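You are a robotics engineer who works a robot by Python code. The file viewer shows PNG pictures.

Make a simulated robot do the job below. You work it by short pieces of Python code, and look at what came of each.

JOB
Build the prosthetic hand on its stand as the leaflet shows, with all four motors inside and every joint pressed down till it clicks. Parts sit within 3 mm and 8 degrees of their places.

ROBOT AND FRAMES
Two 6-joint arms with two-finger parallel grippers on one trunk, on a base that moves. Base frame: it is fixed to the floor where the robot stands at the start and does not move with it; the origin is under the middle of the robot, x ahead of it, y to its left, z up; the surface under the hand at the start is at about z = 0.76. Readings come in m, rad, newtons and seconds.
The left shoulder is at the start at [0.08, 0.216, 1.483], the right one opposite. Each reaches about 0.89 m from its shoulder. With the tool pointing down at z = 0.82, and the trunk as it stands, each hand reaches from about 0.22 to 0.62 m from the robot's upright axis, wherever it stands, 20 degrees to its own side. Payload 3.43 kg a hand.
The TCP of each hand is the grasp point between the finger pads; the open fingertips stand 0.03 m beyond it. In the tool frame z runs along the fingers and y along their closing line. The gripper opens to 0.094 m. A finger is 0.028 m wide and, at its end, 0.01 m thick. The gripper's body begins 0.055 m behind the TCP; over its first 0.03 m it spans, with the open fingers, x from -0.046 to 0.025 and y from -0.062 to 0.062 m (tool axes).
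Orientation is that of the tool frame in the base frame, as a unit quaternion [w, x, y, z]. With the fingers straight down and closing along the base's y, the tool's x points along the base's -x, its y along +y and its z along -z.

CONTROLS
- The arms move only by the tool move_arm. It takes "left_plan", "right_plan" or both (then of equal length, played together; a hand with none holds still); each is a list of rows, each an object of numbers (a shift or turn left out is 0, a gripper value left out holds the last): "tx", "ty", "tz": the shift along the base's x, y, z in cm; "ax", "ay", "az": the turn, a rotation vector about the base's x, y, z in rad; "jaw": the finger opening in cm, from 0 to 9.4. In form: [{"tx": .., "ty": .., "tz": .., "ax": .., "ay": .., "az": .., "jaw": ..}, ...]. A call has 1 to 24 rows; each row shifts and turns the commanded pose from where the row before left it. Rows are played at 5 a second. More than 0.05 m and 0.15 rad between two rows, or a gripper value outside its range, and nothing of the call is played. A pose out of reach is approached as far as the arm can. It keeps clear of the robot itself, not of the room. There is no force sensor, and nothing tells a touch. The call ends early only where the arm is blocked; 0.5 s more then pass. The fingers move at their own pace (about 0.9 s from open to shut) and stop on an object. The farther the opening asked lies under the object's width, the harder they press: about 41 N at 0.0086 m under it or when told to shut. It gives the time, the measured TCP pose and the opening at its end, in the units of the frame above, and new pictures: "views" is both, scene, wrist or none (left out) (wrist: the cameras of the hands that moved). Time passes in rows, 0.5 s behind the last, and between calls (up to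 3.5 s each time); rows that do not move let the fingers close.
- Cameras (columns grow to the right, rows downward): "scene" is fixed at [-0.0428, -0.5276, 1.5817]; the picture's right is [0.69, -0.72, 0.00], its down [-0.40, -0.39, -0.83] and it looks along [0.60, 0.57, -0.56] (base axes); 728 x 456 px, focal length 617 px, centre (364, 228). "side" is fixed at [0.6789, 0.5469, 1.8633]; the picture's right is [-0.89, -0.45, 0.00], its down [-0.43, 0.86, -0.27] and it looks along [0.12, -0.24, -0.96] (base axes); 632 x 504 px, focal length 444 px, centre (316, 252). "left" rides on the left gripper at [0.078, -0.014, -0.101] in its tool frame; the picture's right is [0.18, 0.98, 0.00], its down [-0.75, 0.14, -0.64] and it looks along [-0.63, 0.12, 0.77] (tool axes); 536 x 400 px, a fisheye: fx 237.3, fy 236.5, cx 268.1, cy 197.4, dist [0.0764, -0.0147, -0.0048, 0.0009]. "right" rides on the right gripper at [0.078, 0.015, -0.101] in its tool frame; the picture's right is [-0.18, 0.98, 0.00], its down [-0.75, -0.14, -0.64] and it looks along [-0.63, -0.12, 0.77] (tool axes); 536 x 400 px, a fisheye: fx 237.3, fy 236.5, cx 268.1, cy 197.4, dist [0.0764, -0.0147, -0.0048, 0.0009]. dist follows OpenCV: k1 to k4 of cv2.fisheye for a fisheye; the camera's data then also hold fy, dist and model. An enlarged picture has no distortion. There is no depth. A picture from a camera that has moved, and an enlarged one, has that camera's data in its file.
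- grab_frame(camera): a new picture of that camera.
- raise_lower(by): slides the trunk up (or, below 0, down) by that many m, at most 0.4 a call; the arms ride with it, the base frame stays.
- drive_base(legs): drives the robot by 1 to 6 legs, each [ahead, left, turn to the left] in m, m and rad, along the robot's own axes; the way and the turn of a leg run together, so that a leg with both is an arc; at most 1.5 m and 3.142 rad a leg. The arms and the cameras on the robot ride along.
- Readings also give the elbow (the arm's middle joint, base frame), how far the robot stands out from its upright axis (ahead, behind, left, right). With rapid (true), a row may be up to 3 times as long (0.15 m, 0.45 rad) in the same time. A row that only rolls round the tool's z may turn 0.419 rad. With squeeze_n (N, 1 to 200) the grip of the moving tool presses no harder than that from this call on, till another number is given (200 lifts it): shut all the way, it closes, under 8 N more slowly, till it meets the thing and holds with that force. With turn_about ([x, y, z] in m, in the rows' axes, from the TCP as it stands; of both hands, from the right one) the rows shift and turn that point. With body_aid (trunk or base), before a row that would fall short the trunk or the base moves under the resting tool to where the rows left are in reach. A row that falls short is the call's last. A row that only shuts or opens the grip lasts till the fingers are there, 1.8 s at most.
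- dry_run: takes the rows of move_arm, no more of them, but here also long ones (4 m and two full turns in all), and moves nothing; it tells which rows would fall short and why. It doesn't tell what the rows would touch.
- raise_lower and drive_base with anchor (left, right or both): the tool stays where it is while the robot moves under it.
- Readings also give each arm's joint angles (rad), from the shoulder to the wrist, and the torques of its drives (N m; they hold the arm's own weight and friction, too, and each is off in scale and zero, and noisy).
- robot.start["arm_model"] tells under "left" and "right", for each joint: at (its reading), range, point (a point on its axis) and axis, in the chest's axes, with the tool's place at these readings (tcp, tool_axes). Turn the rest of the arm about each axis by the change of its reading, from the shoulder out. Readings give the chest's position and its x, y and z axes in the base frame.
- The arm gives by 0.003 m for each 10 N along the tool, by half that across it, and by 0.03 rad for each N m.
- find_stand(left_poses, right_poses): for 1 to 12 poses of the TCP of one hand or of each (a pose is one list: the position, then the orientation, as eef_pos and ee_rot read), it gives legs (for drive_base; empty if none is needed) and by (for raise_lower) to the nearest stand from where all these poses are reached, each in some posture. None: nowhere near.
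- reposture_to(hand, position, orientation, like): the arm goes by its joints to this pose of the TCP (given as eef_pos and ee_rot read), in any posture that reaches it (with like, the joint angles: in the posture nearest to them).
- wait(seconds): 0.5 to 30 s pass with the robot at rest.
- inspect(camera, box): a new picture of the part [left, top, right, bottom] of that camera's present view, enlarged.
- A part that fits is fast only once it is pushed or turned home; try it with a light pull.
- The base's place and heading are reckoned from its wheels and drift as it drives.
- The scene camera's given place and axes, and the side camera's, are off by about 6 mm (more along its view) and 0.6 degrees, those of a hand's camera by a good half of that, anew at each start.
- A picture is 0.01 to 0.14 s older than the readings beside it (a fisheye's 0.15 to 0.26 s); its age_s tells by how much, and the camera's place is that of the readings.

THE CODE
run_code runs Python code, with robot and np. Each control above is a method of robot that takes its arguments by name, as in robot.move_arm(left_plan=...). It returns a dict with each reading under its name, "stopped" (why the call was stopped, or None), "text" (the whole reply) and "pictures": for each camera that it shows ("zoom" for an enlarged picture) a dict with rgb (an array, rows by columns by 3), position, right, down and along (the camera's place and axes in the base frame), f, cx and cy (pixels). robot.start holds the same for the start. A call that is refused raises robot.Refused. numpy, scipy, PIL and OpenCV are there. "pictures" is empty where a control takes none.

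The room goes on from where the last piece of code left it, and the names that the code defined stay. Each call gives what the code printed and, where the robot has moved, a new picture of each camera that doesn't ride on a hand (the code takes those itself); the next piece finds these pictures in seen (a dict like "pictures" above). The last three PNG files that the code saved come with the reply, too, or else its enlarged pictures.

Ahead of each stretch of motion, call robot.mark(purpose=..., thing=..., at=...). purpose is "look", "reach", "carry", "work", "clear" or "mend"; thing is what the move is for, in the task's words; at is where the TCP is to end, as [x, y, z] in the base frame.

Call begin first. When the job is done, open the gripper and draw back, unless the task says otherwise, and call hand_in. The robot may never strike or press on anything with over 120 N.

Request:
begin()

```text
The code runs in /workdir/runs/start0.
t: 0.0
left_eef_pos: [0.5476, 0.3284, 1.0389]
left_ee_rot: [-0.001, 0.0, 1.0, 0.001]
left_opening: 0.0939
left_joint angles: [0.236, 0.387, 0.0, 1.557, 0.0, -1.944, -0.236]
left_joint torques: [-0.48, 18.33, -2.06, 8.53, -0.1, 0.04, -0.29]
left_elbow: [0.2437, 0.255, 1.1584]
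right_eef_pos: [0.5983, -0.1899, 1.0763]
right_ee_rot: [0.0, 0.0, 1.0, -0.001]
right_opening: 0.0939
right_joint angles: [-0.051, 0.524, 0.0, 1.461, 0.0, -1.984, 0.051]
right_joint torques: [-0.26, 15.74, -1.09, 5.95, 0.19, -0.22, -0.06]
right_elbow: [0.2919, -0.2045, 1.1887]
trunk travel left (down, up): [-0.814, 0.026]
robot x, y, heading: [0.0037, -0.0001, -0.001]
stands out: [0.645, 0.395, 0.39, 0.309]
chest position: [-0.0001, -0.0005, 1.481]
chest axes: [[1.0, 0.0, -0.0003], [0.0, 1.0, 0.0], [0.0003, 0.0, 1.0]]
at 0 s; pictures: scene, side
```

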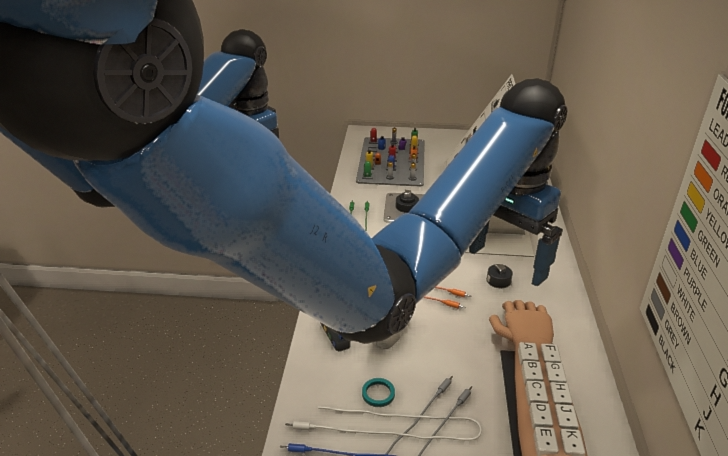

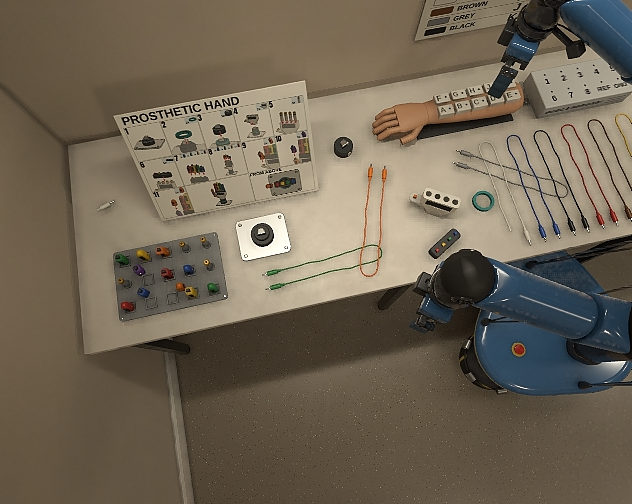

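```python
from PIL import Image
import os
print(os.getcwd())
print(robot.start.keys())
print(robot.start["arm_model"])
def save(p,name,scale=1):
    im=Image.fromarray(p['rgb'])
    if scale!=1: im=im.resize((int(im.width*scale),int(im.height*scale)),Image.LANCZOS)
    im.save(name)
r=robot.inspect(camera="side",box=[110,75,325,225])
z=r['pictures']['zoom']; print(z['rgb'].shape, {k:v for k,v in z.items() if k!='rgb'})
save(z,'a.png')
r=robot.inspect(camera="side",box=[105,225,235,325]); save(r['pictures']['zoom'],'b.png')
r=robot.inspect(camera="side",box=[395,170,515,270]); save(r['pictures']['zoom'],'c.png')
```

```text
/workdir/runs/start0
dict_keys(['stopped', 'text', 't', 'left_eef_pos', 'left_ee_rot', 'left_opening', 'left_joint angles', 'left_joint torques', 'left_elbow', 'right_eef_pos', 'right_ee_rot', 'right_opening', 'right_joint angles', 'right_joint torques', 'right_elbow', 'trunk travel left (down, up)', 'robot x, y, heading', 'stands out', 'chest position', 'chest axes', 'pictures', 'arm_model'])
{'left': {'at': [0.23527, 0.38834, 0.0, 1.55683, 0.0, -1.94517, -0.23527], 'range': [[-1.8675, 1.8675], [-1.15192, 2.16421], [0.0, 0.0], [0.03491, 2.56563], [-2.86234, 2.86234], [-2.00713, 2.00713], [-3.00197, 3.00197]], 'point': [[0.0796, 0.2156, 0.1021], [0.0796, 0.2156, 0.0002], [0.1196, 0.2252, -0.1004], [0.2464, 0.2556, -0.3212], [0.3516, 0.2808, -0.3184], [0.547, 0.3276, -0.2394], [0.547, 0.3276, -0.3094]], 'axis': [[-0.0003, 0.0, 1.0], [0.2331, -0.9724, 0.0], [0.0, 0.0, 0.0], [0.2331, -0.9724, 0.0], [-0.905, -0.217, -0.3659], [0.2331, -0.9724, 0.0], [-0.0002, -0.0001, 1.0]], 'slides': [False, False, False, False, False, False, False], 'tcp': [0.547, 0.3276, -0.4444], 'tool_axes': [[-1.0, -0.0001, -0.0002], [-0.0001, 1.0, 0.0001], [0.0002, 0.0001, -1.0]]},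 'right': {'at': [-0.05061, 0.5236, 0.0, 1.46154, -0.00017, -1.98514, 0.05061], 'range': [[-1.8675, 1.8675], [-1.15192, 2.16421], [0.0, 0.0], [0.03491, 2.56563], [-2.86234, 2.86234], [-2.00713, 2.00713], [-3.00197, 3.00197]], 'point': [[0.0796, -0.2157, 0.1021], [0.0796, -0.2157, 0.0002], [0.1339, -0.2129, -0.0939], [0.2927, -0.2049, -0.2951], [0.4004, -0.1994, -0.288], [0.5978, -0.1894, -0.201], [0.5978, -0.1894, -0.271]], 'axis': [[0.0003, 0.0, -1.0], [0.0506, -0.9987, 0.0], [0.0, 0.0, 0.0], [0.0506, -0.9987, 0.0], [0.9141, 0.0463, 0.4029], [0.0506, -0.9987, 0.0001], [0.0003, -0.0001, -1.0]], 'slides': [False, False, False, False, False, False, False], 'tcp': [0.5979, -0.1894, -0.406], 'tool_axes': [[-1.0, 0.0, -0.0003], [0.0, 1.0, -0.0001], [0.0003, -0.0001, -1.0]]}}
(504, 632, 3) {'position': array([0.6789, 0.5469, 1.8633]), 'right': array([-0.8921, -0.4518,  0.    ]), 'down': array([-0.4347,  0.8585, -0.2721]), 'along': array([ 0.1229, -0.2427, -0.9623]), 'f': 1304.4, 'cx': 605.5, 'cy': 551.8, 'age_s': 0.084}
at 0 s; pictures: a.png, b.png, c.png
```

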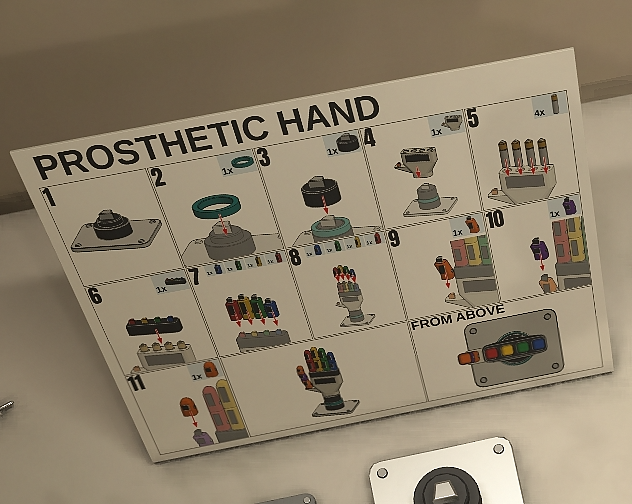

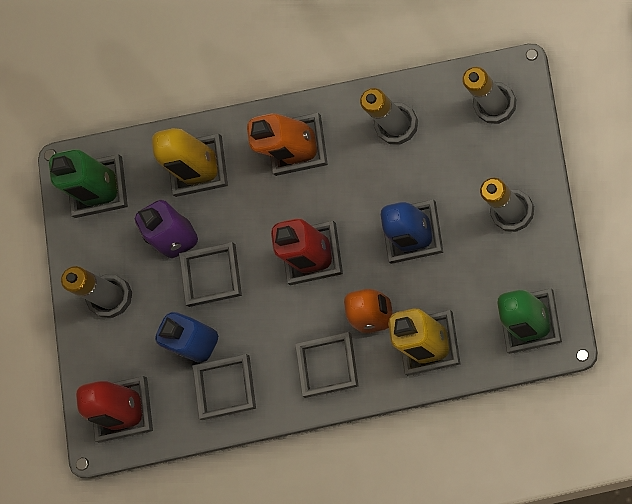

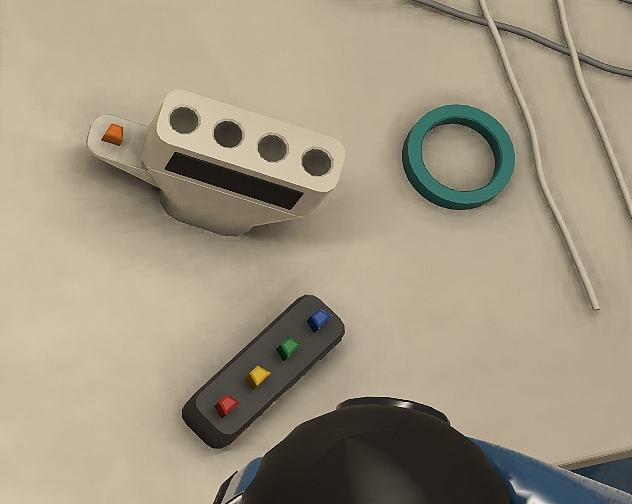

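```python
def zoom(cam,box,name=None,scale=1):
    r=robot.inspect(camera=cam,box=[int(b) for b in box]); z=r['pictures']['zoom']
    if name: save(z,name,scale)
    return z
zoom("side",[120,110,225,175],'a.png',2)
zoom("side",[210,90,315,160],'b.png',2)
zoom("side",[135,150,240,225],'c.png',2)
```

```text
at 0 s; pictures: a.png, b.png, c.png
```

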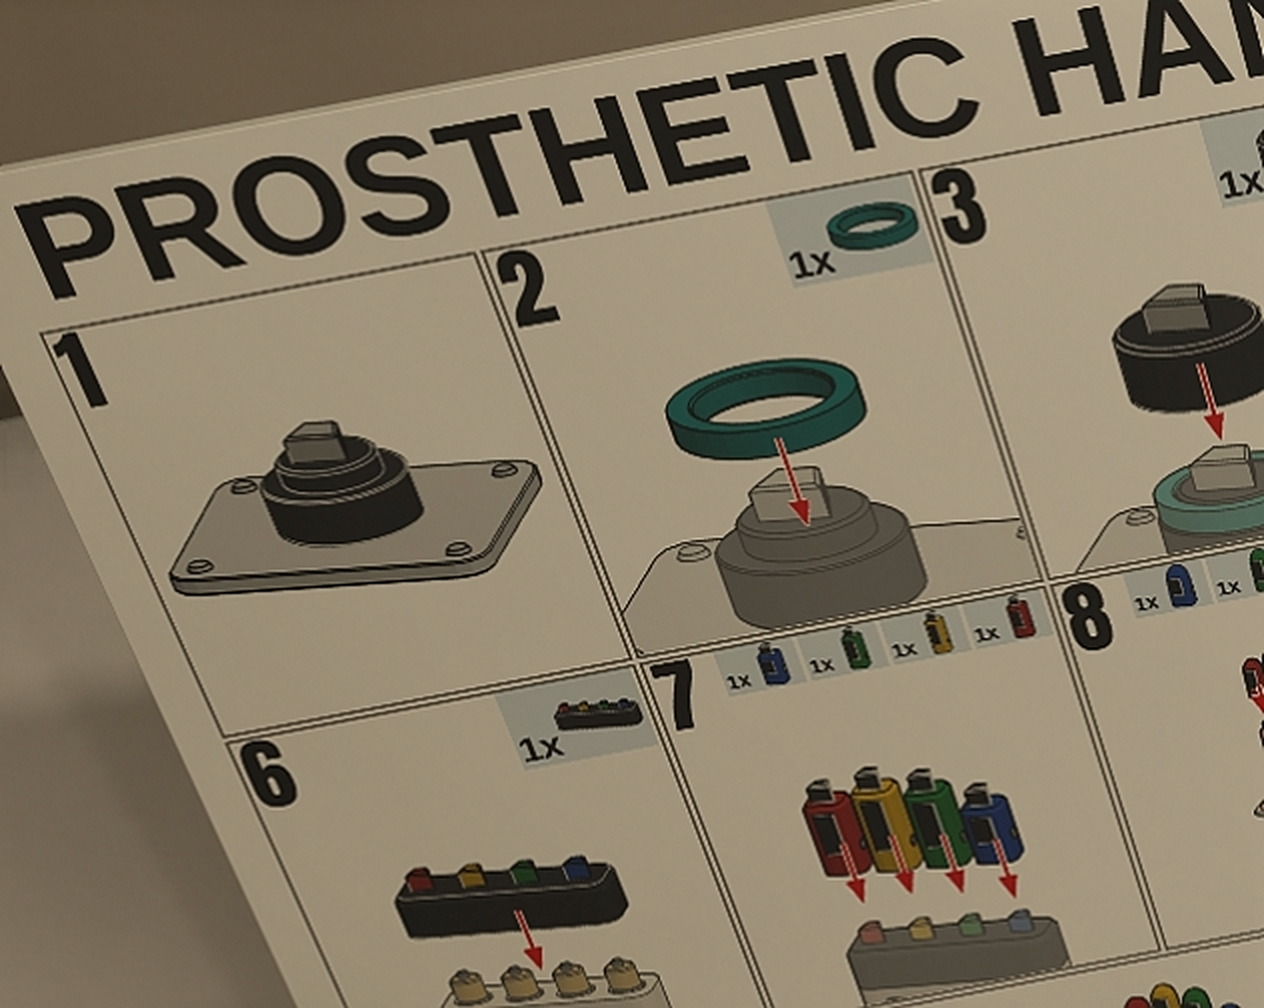

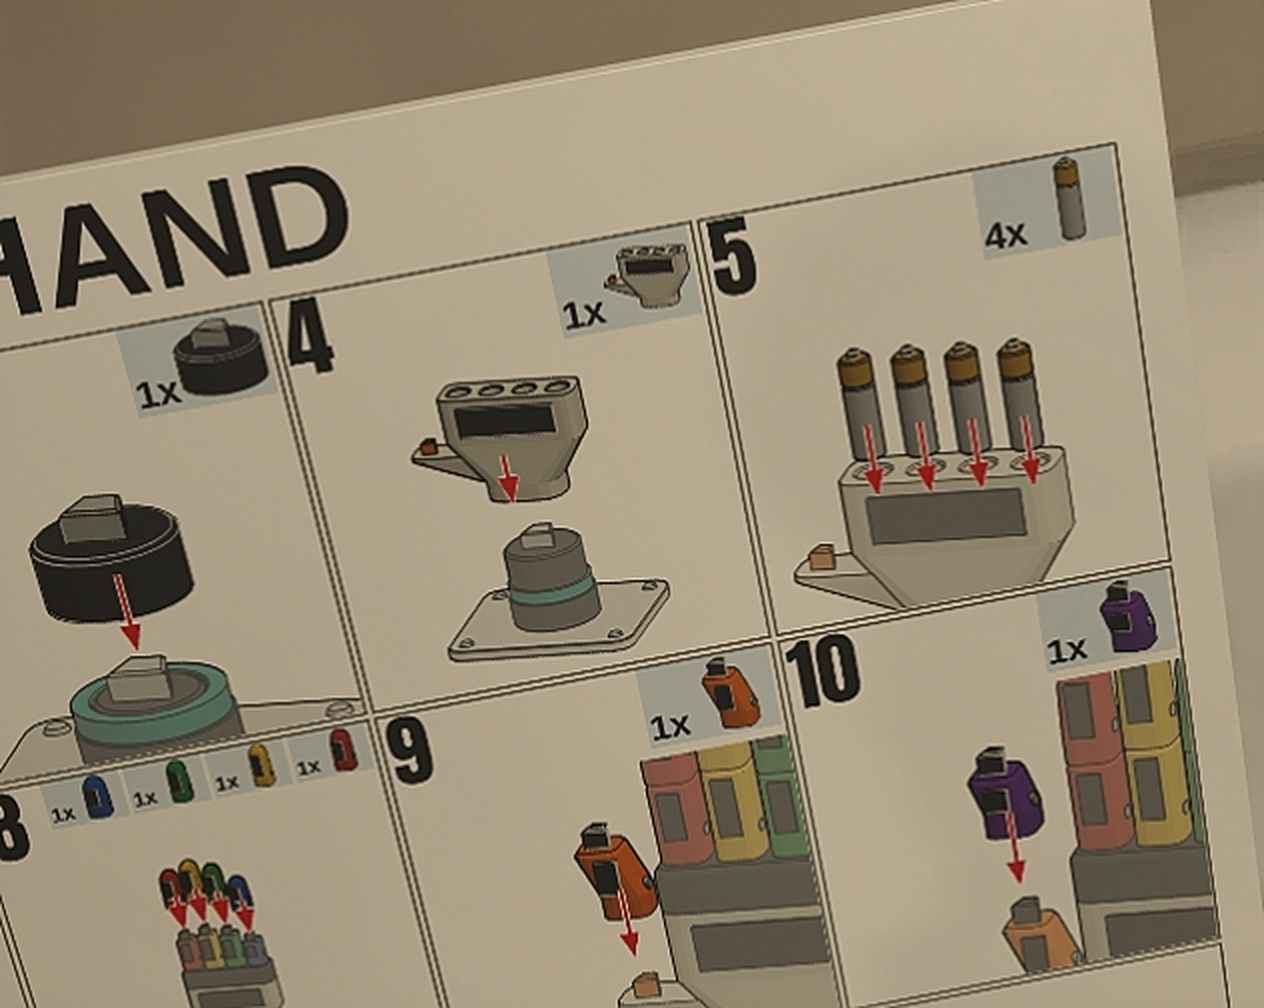

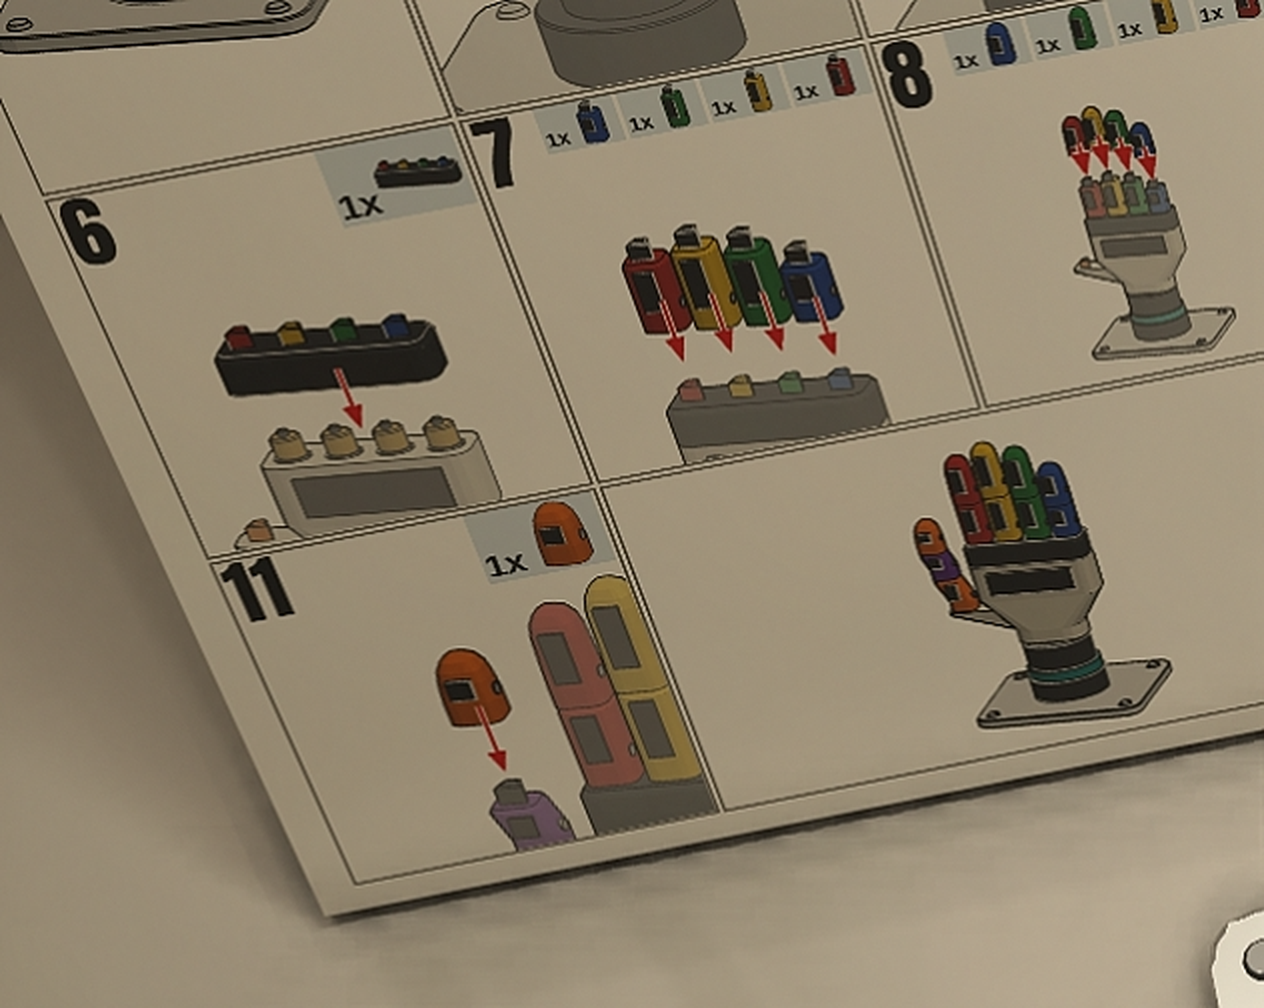

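```python
zoom("side",[225,130,325,205],'a.png',2)
zoom("side",[225,200,305,270],'b.png',1.5)
zoom("side",[315,120,375,170],'c.png',1.5)
```

```text
at 0 s; pictures: a.png, b.png, c.png
```

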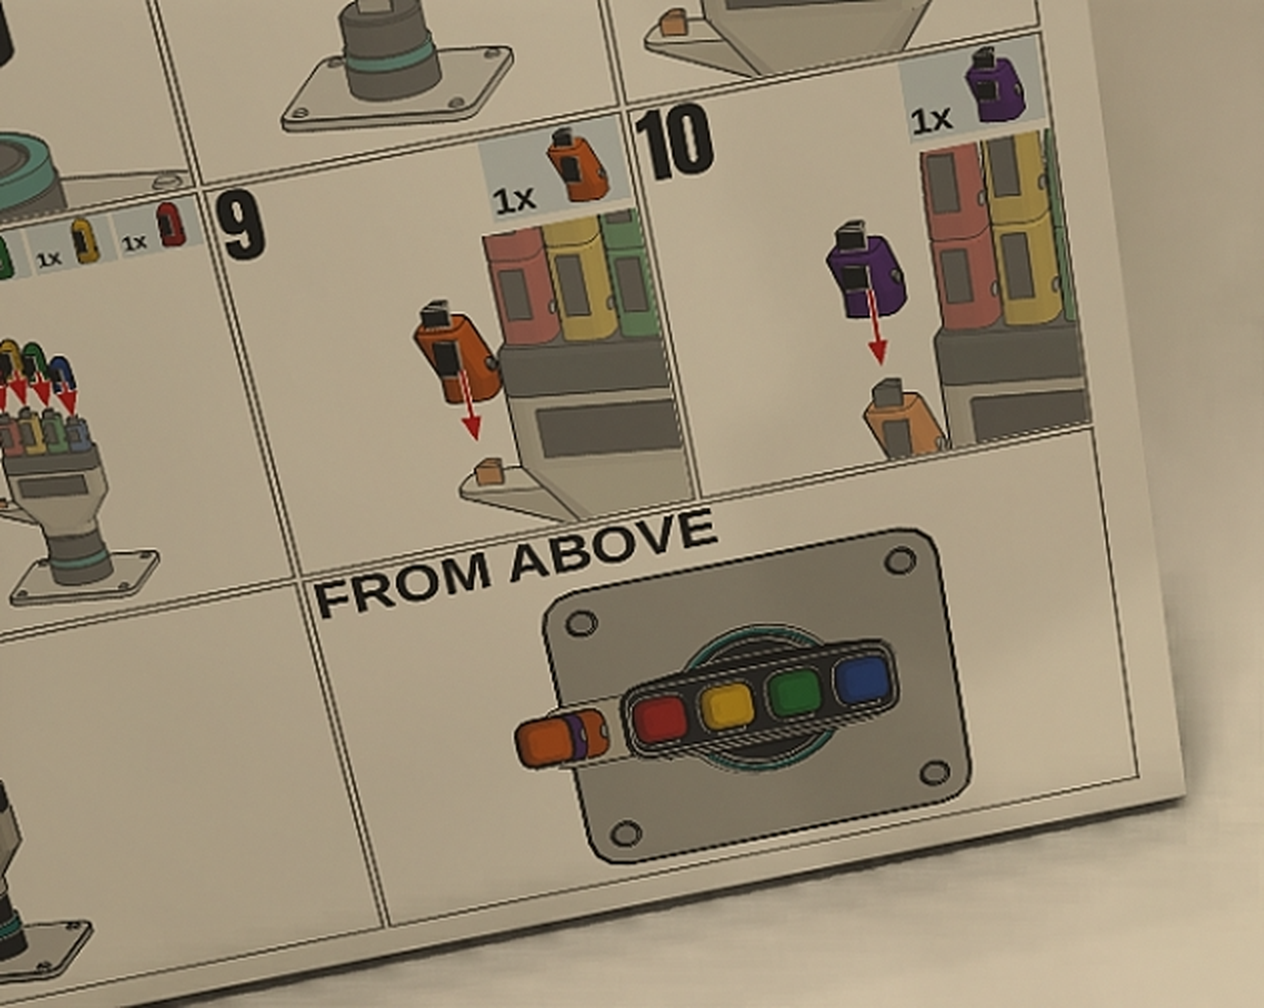

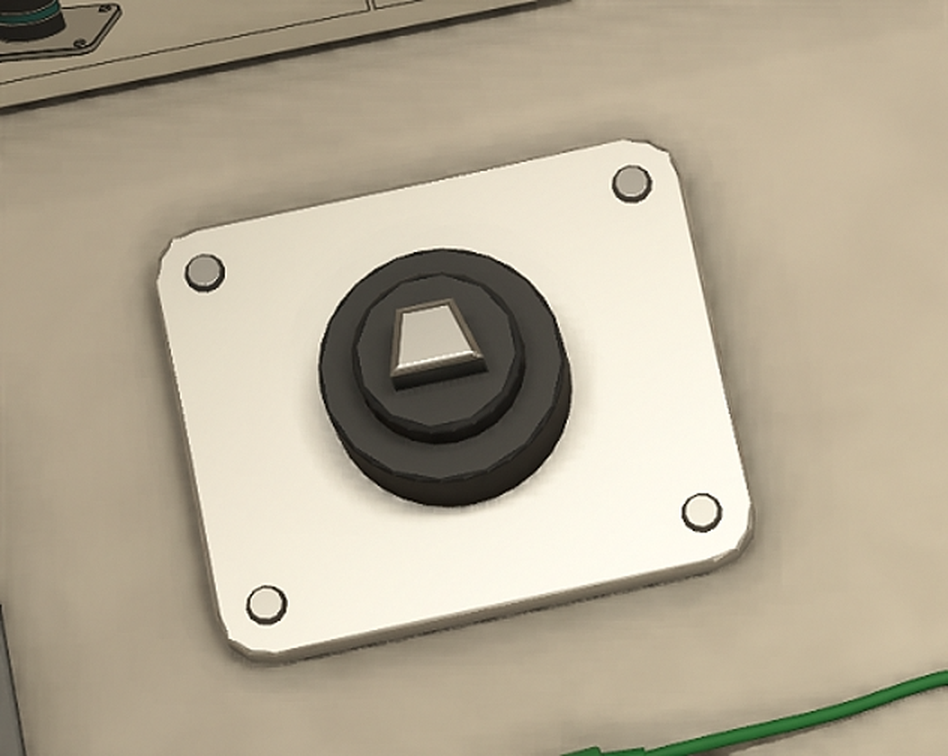

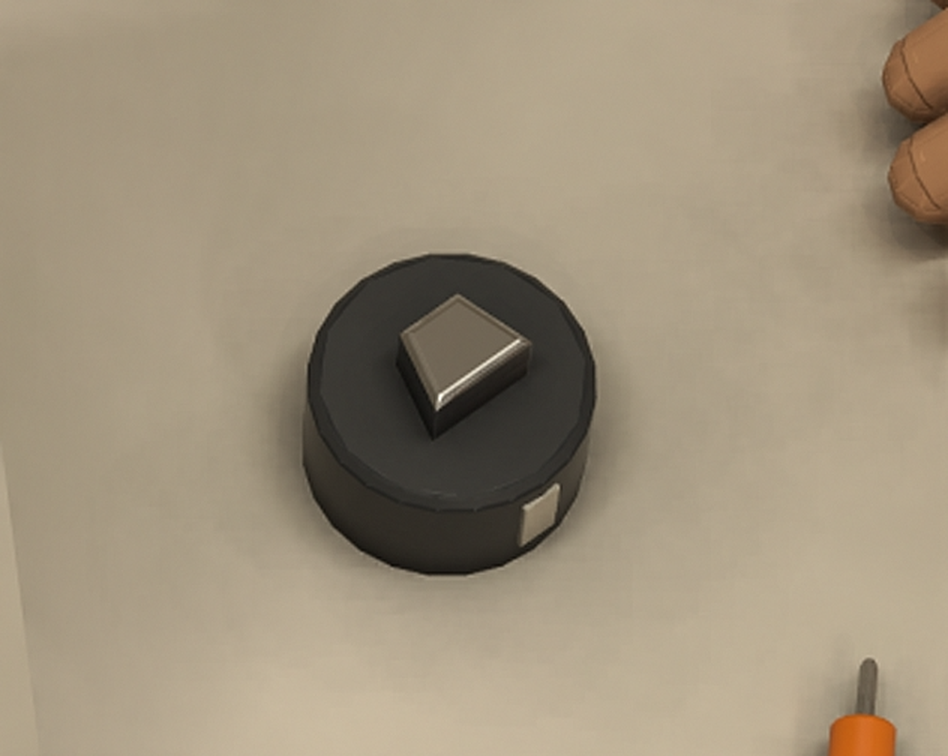

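```python
import cv2
S=robot.start['pictures']
def ray(p,u,v):
    if p.get('model') and 'fish' in str(p.get('model')):
        K=np.array([[p['f'],0,p['cx']],[0,p['fy'],p['cy']],[0,0,1.]])
        q=cv2.fisheye.undistortPoints(np.array([[[u,v]]],float),K,np.array(p['dist'],float))[0,0]
        x,y=q
    else:
        x=(u-p['cx'])/p['f']; y=(v-p['cy'])/p.get('fy',p['f'])
    d=np.array(p['along'])+x*np.array(p['right'])+y*np.array(p['down'])
    return np.array(p['position']),d/np.linalg.norm(d)
def onz(p,u,v,z):
    o,d=ray(p,u,v); return o+d*(z-o[2])/d[2]
def proj(p,X):
    X=np.atleast_2d(np.array(X,float))-np.array(p['position'])
    c=np.stack([X@np.array(p['right']),X@np.array(p['down']),X@np.array(p['along'])],1)
    if p.get('model') and 'fish' in str(p.get('model')):
        r=np.hypot(c[:,0],c[:,1]); th=np.arctan2(r,c[:,2]); k=p['dist']
        td=th*(1+k[0]*th**2+k[1]*th**4+k[2]*th**6+k[3]*th**8)
        s=td/np.maximum(r,1e-9)
        return np.stack([p['cx']+p['f']*c[:,0]*s,p['cy']+p['fy']*c[:,1]*s],1)
    return np.stack([p['cx']+p['f']*c[:,0]/c[:,2],p['cy']+p.get('fy',p['f'])*c[:,1]/c[:,2]],1)
def tri(obs):
    A=np.zeros((3,3));b=np.zeros(3)
    for p,u,v in obs:
        o,d=ray(p,u,v);M=np.eye(3)-np.outer(d,d);A+=M;b+=M@o
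    X=np.linalg.solve(A,b)
    return X,[np.round(proj(p,X)[0]-[u,v],1) for p,u,v in obs]
np.set_printoptions(precision=4,suppress=True,linewidth=160)
sd=S['side'];sc=S['scene']
for n,(u,v) in dict(stand=(263,236),wrist=(343,149),palm=(437,205),ring=(483,201),bar=(444,243),tray=(170,275),trTL=(112,254),trTR=(217,233),trBR=(229,298),trBL=(120,321),tabC=(85,354),tabC2=(68,144),tabE=(440,277),tabE2=(632,236),leafL=(162,221),leafR=(318,190)).items():
    print(n,onz(sd,u,v,0.76))
for c in ['left','right']:
    r=robot.grab_frame(camera=c); p=r['pictures'][c]; print({k:v for k,v in p.items() if k!='rgb'}); save(p,c+'.png',1.5)
zoom("scene",[340,110,450,230],'c.png',1.5)
```

```text
stand [0.9628 0.2924 0.76  ]
wrist [ 0.8869 -0.0291  0.76  ]
palm [0.5911 0.007  0.76  ]
ring [ 0.4859 -0.0591  0.76  ]
bar [0.5341 0.0967 0.76  ]
tray [1.1239 0.4909 0.76  ]
trTL [1.2869 0.5112 0.76  ]
trTR [1.0741 0.3395 0.76  ]
trBR [0.9604 0.4743 0.76  ]
trBL [1.1723 0.6461 0.76  ]
tabC [1.2035 0.7512 0.76  ]
tabC2 [1.5743 0.3017 0.76  ]
tabE [0.5087 0.1851 0.76  ]
tabE2 [ 0.1036 -0.1427  0.76  ]
leafL [1.2202 0.3763 0.76  ]
leafR [0.8933 0.1116 0.76  ]
{'position': array([0.4707, 0.3139, 1.1385]), 'right': array([-0.1853,  0.9827,  0.0015]), 'down': array([0.7543, 0.1413, 0.6412]), 'along': array([ 0.6299,  0.1199, -0.7674]), 'f': 237.3, 'cx': 268.1, 'cy': 197.4, 'fy': 236.5, 'dist': array([ 0.0764, -0.0147, -0.0048,  0.0009]), 'model': 'fisheye', 'age_s': 0.172}
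{'position': array([ 0.5216, -0.175 ,  1.1771]), 'right': array([ 0.1843,  0.9829, -0.0016]), 'down': array([ 0.7541, -0.1404,  0.6416]), 'along': array([ 0.6303, -0.1194, -0.7671]), 'f': 237.3, 'cx': 268.1, 'cy': 197.4, 'fy': 236.5, 'dist': array([ 0.0764, -0.0147, -0.0048,  0.0009]), 'model': 'fisheye', 'age_s': 0.217}
at 0 s; pictures: left.png, right.png, c.png
```

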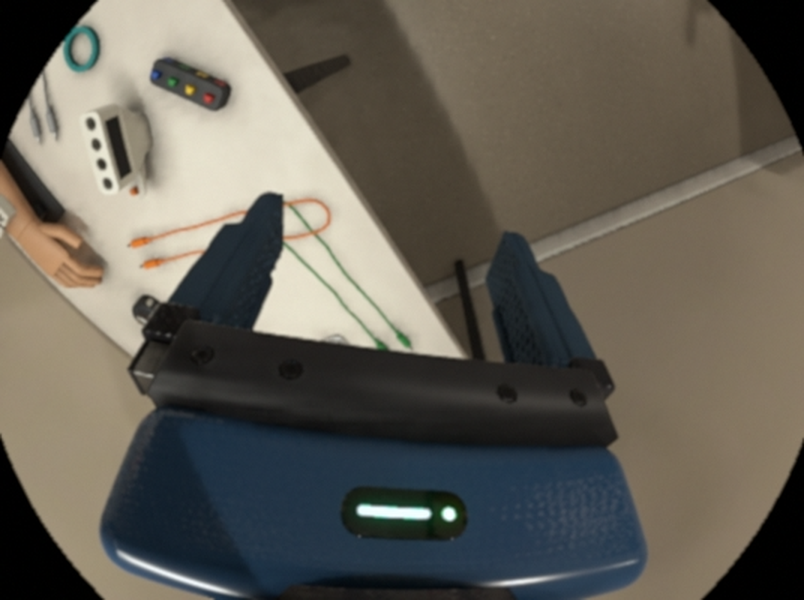

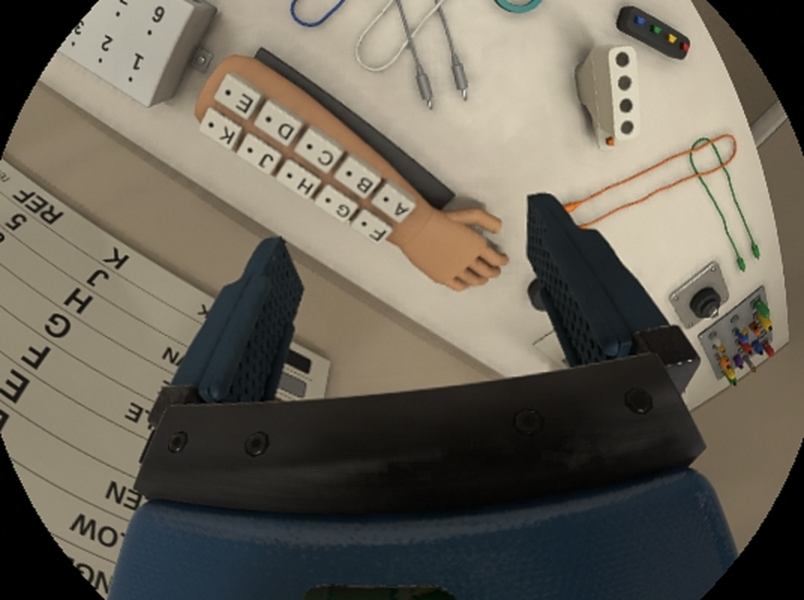

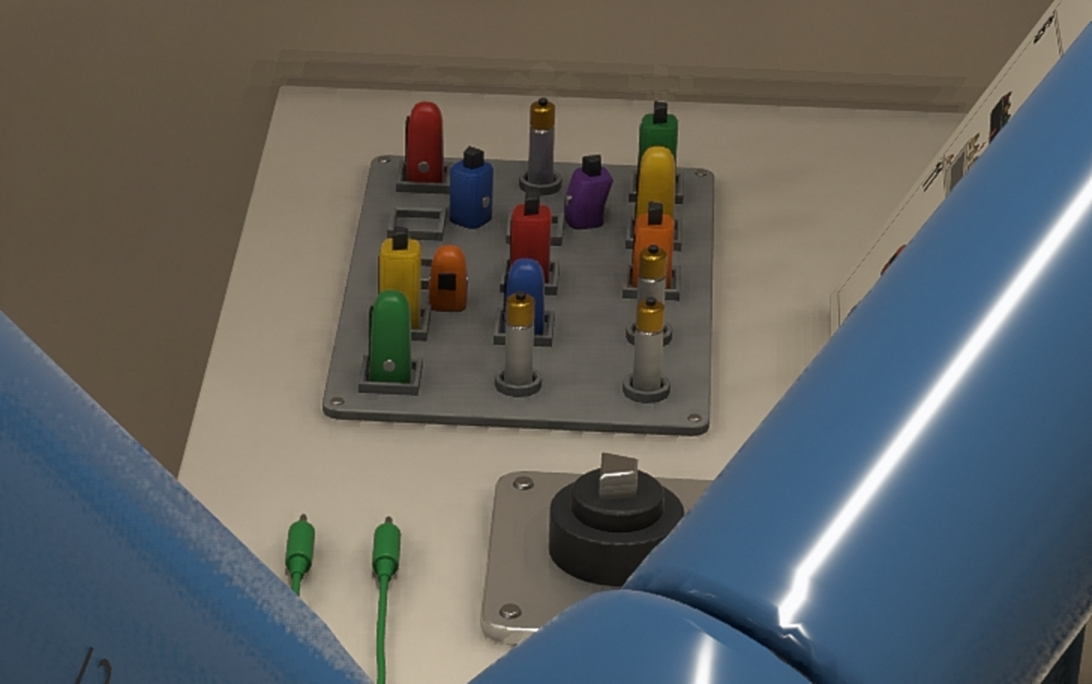

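```python
zoom("side",[360,200,632,440],'a.png',1.6)
zoom("side",[40,280,420,504],'b.png',1.6)
zoom("scene",[0,150,420,456],'c.png',1.5)
U=np.array([1.2035-0.1036,0.7512+0.1427,0]);U/=np.linalg.norm(U);W=np.array([U[1],-U[0],0])
print(U,W,np.degrees(np.arctan2(W[1],W[0])))
def uw(X): X=np.array(X); return np.array([X@U,X@W,X[2]])
for n,(u,v,z) in dict(bb1=(168,360,0),bb2=(183,500,0),leg=(187,350,0),leg2=(382,305,0),baseF=(462,355,0),baseL=(520,395,0.25),col=(600,350,0.25)).items(): print(n,uw(onz(sd,u,v,z)),onz(sd,u,v,z))
```

```text
[0.776  0.6307 0.    ] [ 0.6307 -0.776   0.    ] -50.89888577794341
bb1 [1.4476 0.1989 0.    ] [1.2489 0.7587 0.    ]
bb2 [ 1.4557 -0.3241  0.    ] [0.9253 1.1696 0.    ]
leg [1.3665 0.2222 0.    ] [1.2005 0.6894 0.    ]
leg2 [0.5372 0.2323 0.    ] [0.5634 0.1585 0.    ]
baseF [ 0.2688 -0.0365 -0.    ] [ 0.1856  0.1979 -0.    ]
baseL [ 0.194  -0.2031  0.25  ] [0.0224 0.2799 0.25  ]
col [-0.135  -0.1185  0.25  ] [-0.1795  0.0068  0.25  ]
at 0 s; pictures: a.png, b.png, c.png
```

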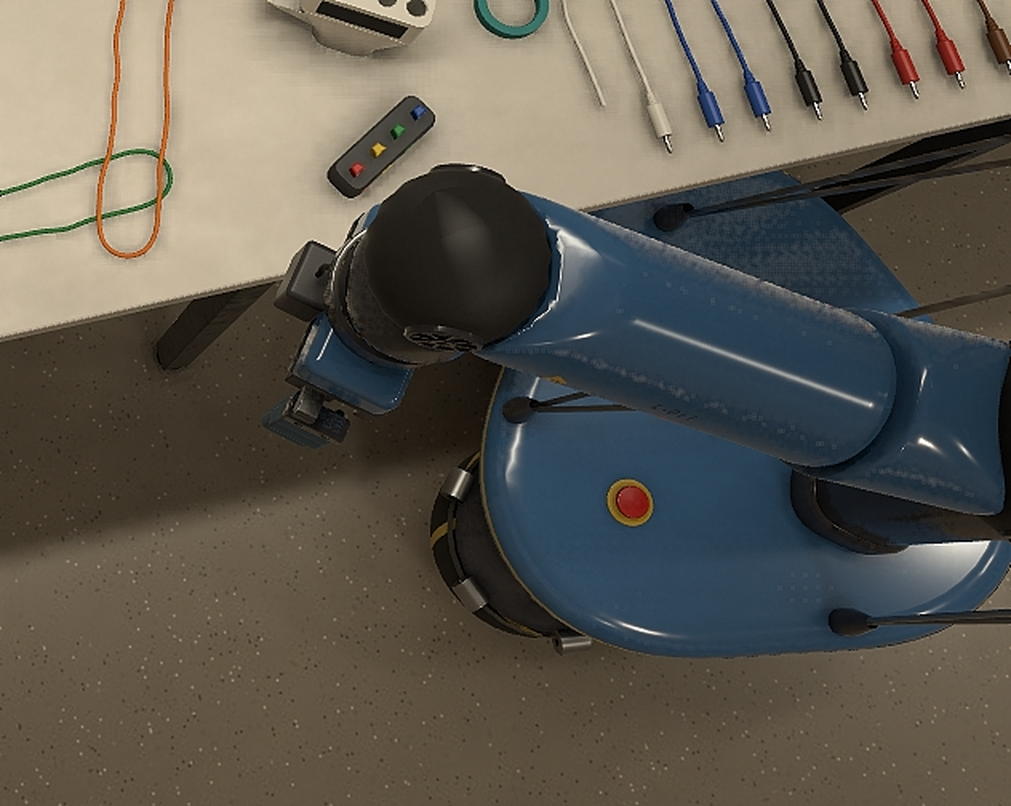

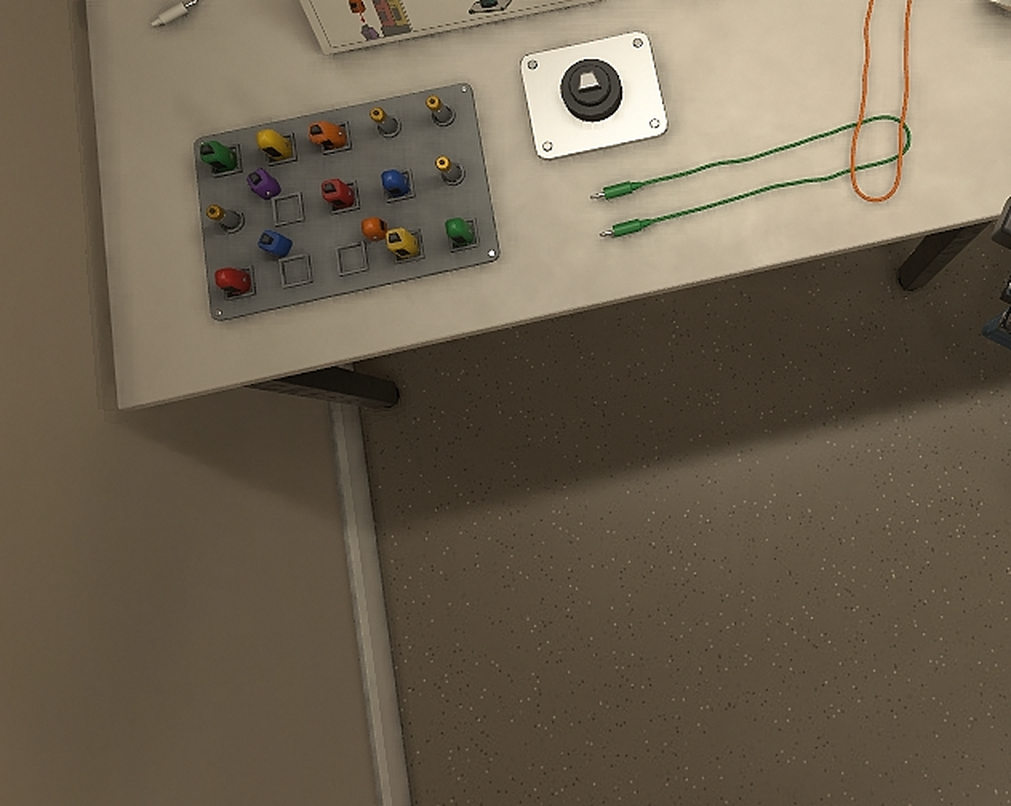

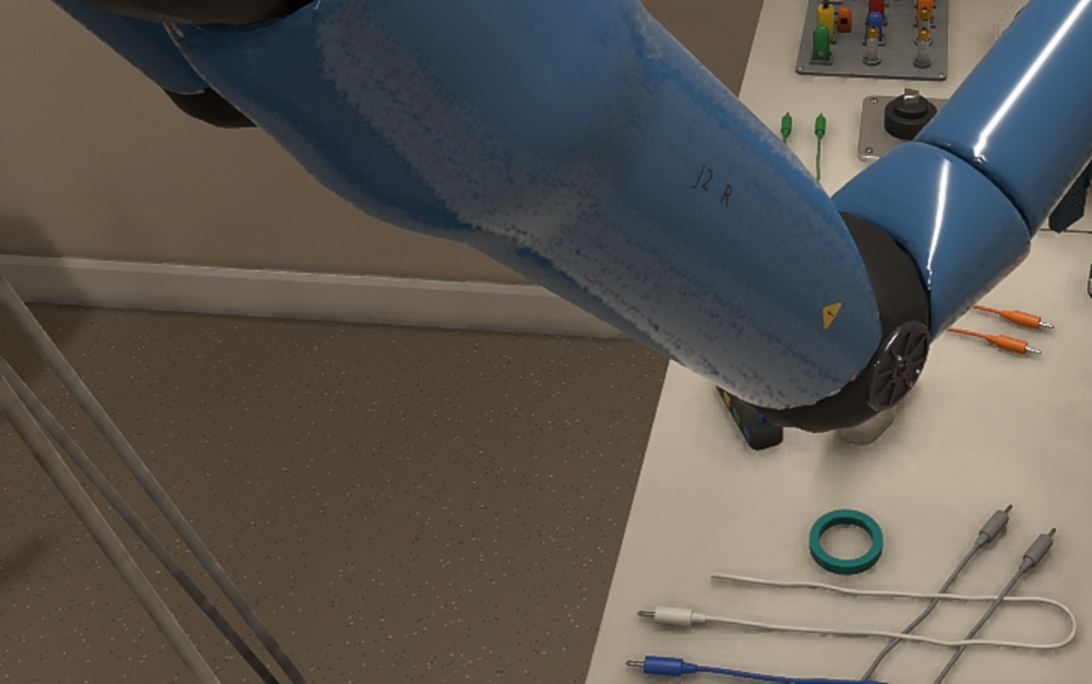

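```python
import pickle
PIC={}
def zc(cam,u,v,key,k=6,name=None,scale=1):
    w,h={'side':(632,504),'scene':(728,456),'left':(536,400),'right':(536,400)}[cam]
    bw,bh=w/k,h/k
    l=min(max(u-bw/2,0),w-bw);t=min(max(v-bh/2,0),h-bh)
    z=robot.inspect(camera=cam,box=[float(l),float(t),float(l+bw),float(t+bh)])['pictures']['zoom']
    PIC[key]=z
    if name: save(z,name,scale)
    return z
zc('side',263,236,'s0_stand');zc('side',343,149,'s0_wrist');zc('side',437,205,'s0_palm');zc('side',483,201,'s0_ring');zc('side',444,243,'s0_bar')
zc('side',150,283,'s0_trayL',name='a.png',scale=2);zc('side',190,268,'s0_trayR',name='b.png',scale=2)
zc('scene',392,155,'c0_tray',name='c.png',scale=2);zc('scene',405,200,'c0_stand');zc('scene',499,275,'c0_wrist');zc('scene',378,390,'c0_ring')
print({k:(v['f'],v['cx'],v['cy'],v['rgb'].shape) for k,v in PIC.items()})
```

```text
{'s0_stand': (2660.8, 633.8, 347.9, (504, 632, 3)), 's0_wrist': (2660.8, 154.1, 869.6, (504, 632, 3)), 's0_palm': (2660.8, -409.5, 533.8, (504, 632, 3)), 's0_ring': (2660.8, -685.4, 557.8, (504, 632, 3)), 's0_bar': (2660.8, -451.5, 306.0, (504, 632, 3)), 's0_trayL': (2660.8, 1311.4, 66.1, (504, 632, 3)), 's0_trayR': (2660.8, 1071.5, 156.1, (504, 632, 3)), 'c0_tray': (3699.1, 196.1, 665.8, (456, 728, 3)), 'c0_stand': (3699.1, 118.1, 395.9, (456, 728, 3)), 'c0_wrist': (3699.1, -445.6, -53.8, (456, 728, 3)), 'c0_ring': (3699.1, 280.0, -743.5, (456, 728, 3))}
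at 0 s; pictures: a.png, b.png, c.png
```

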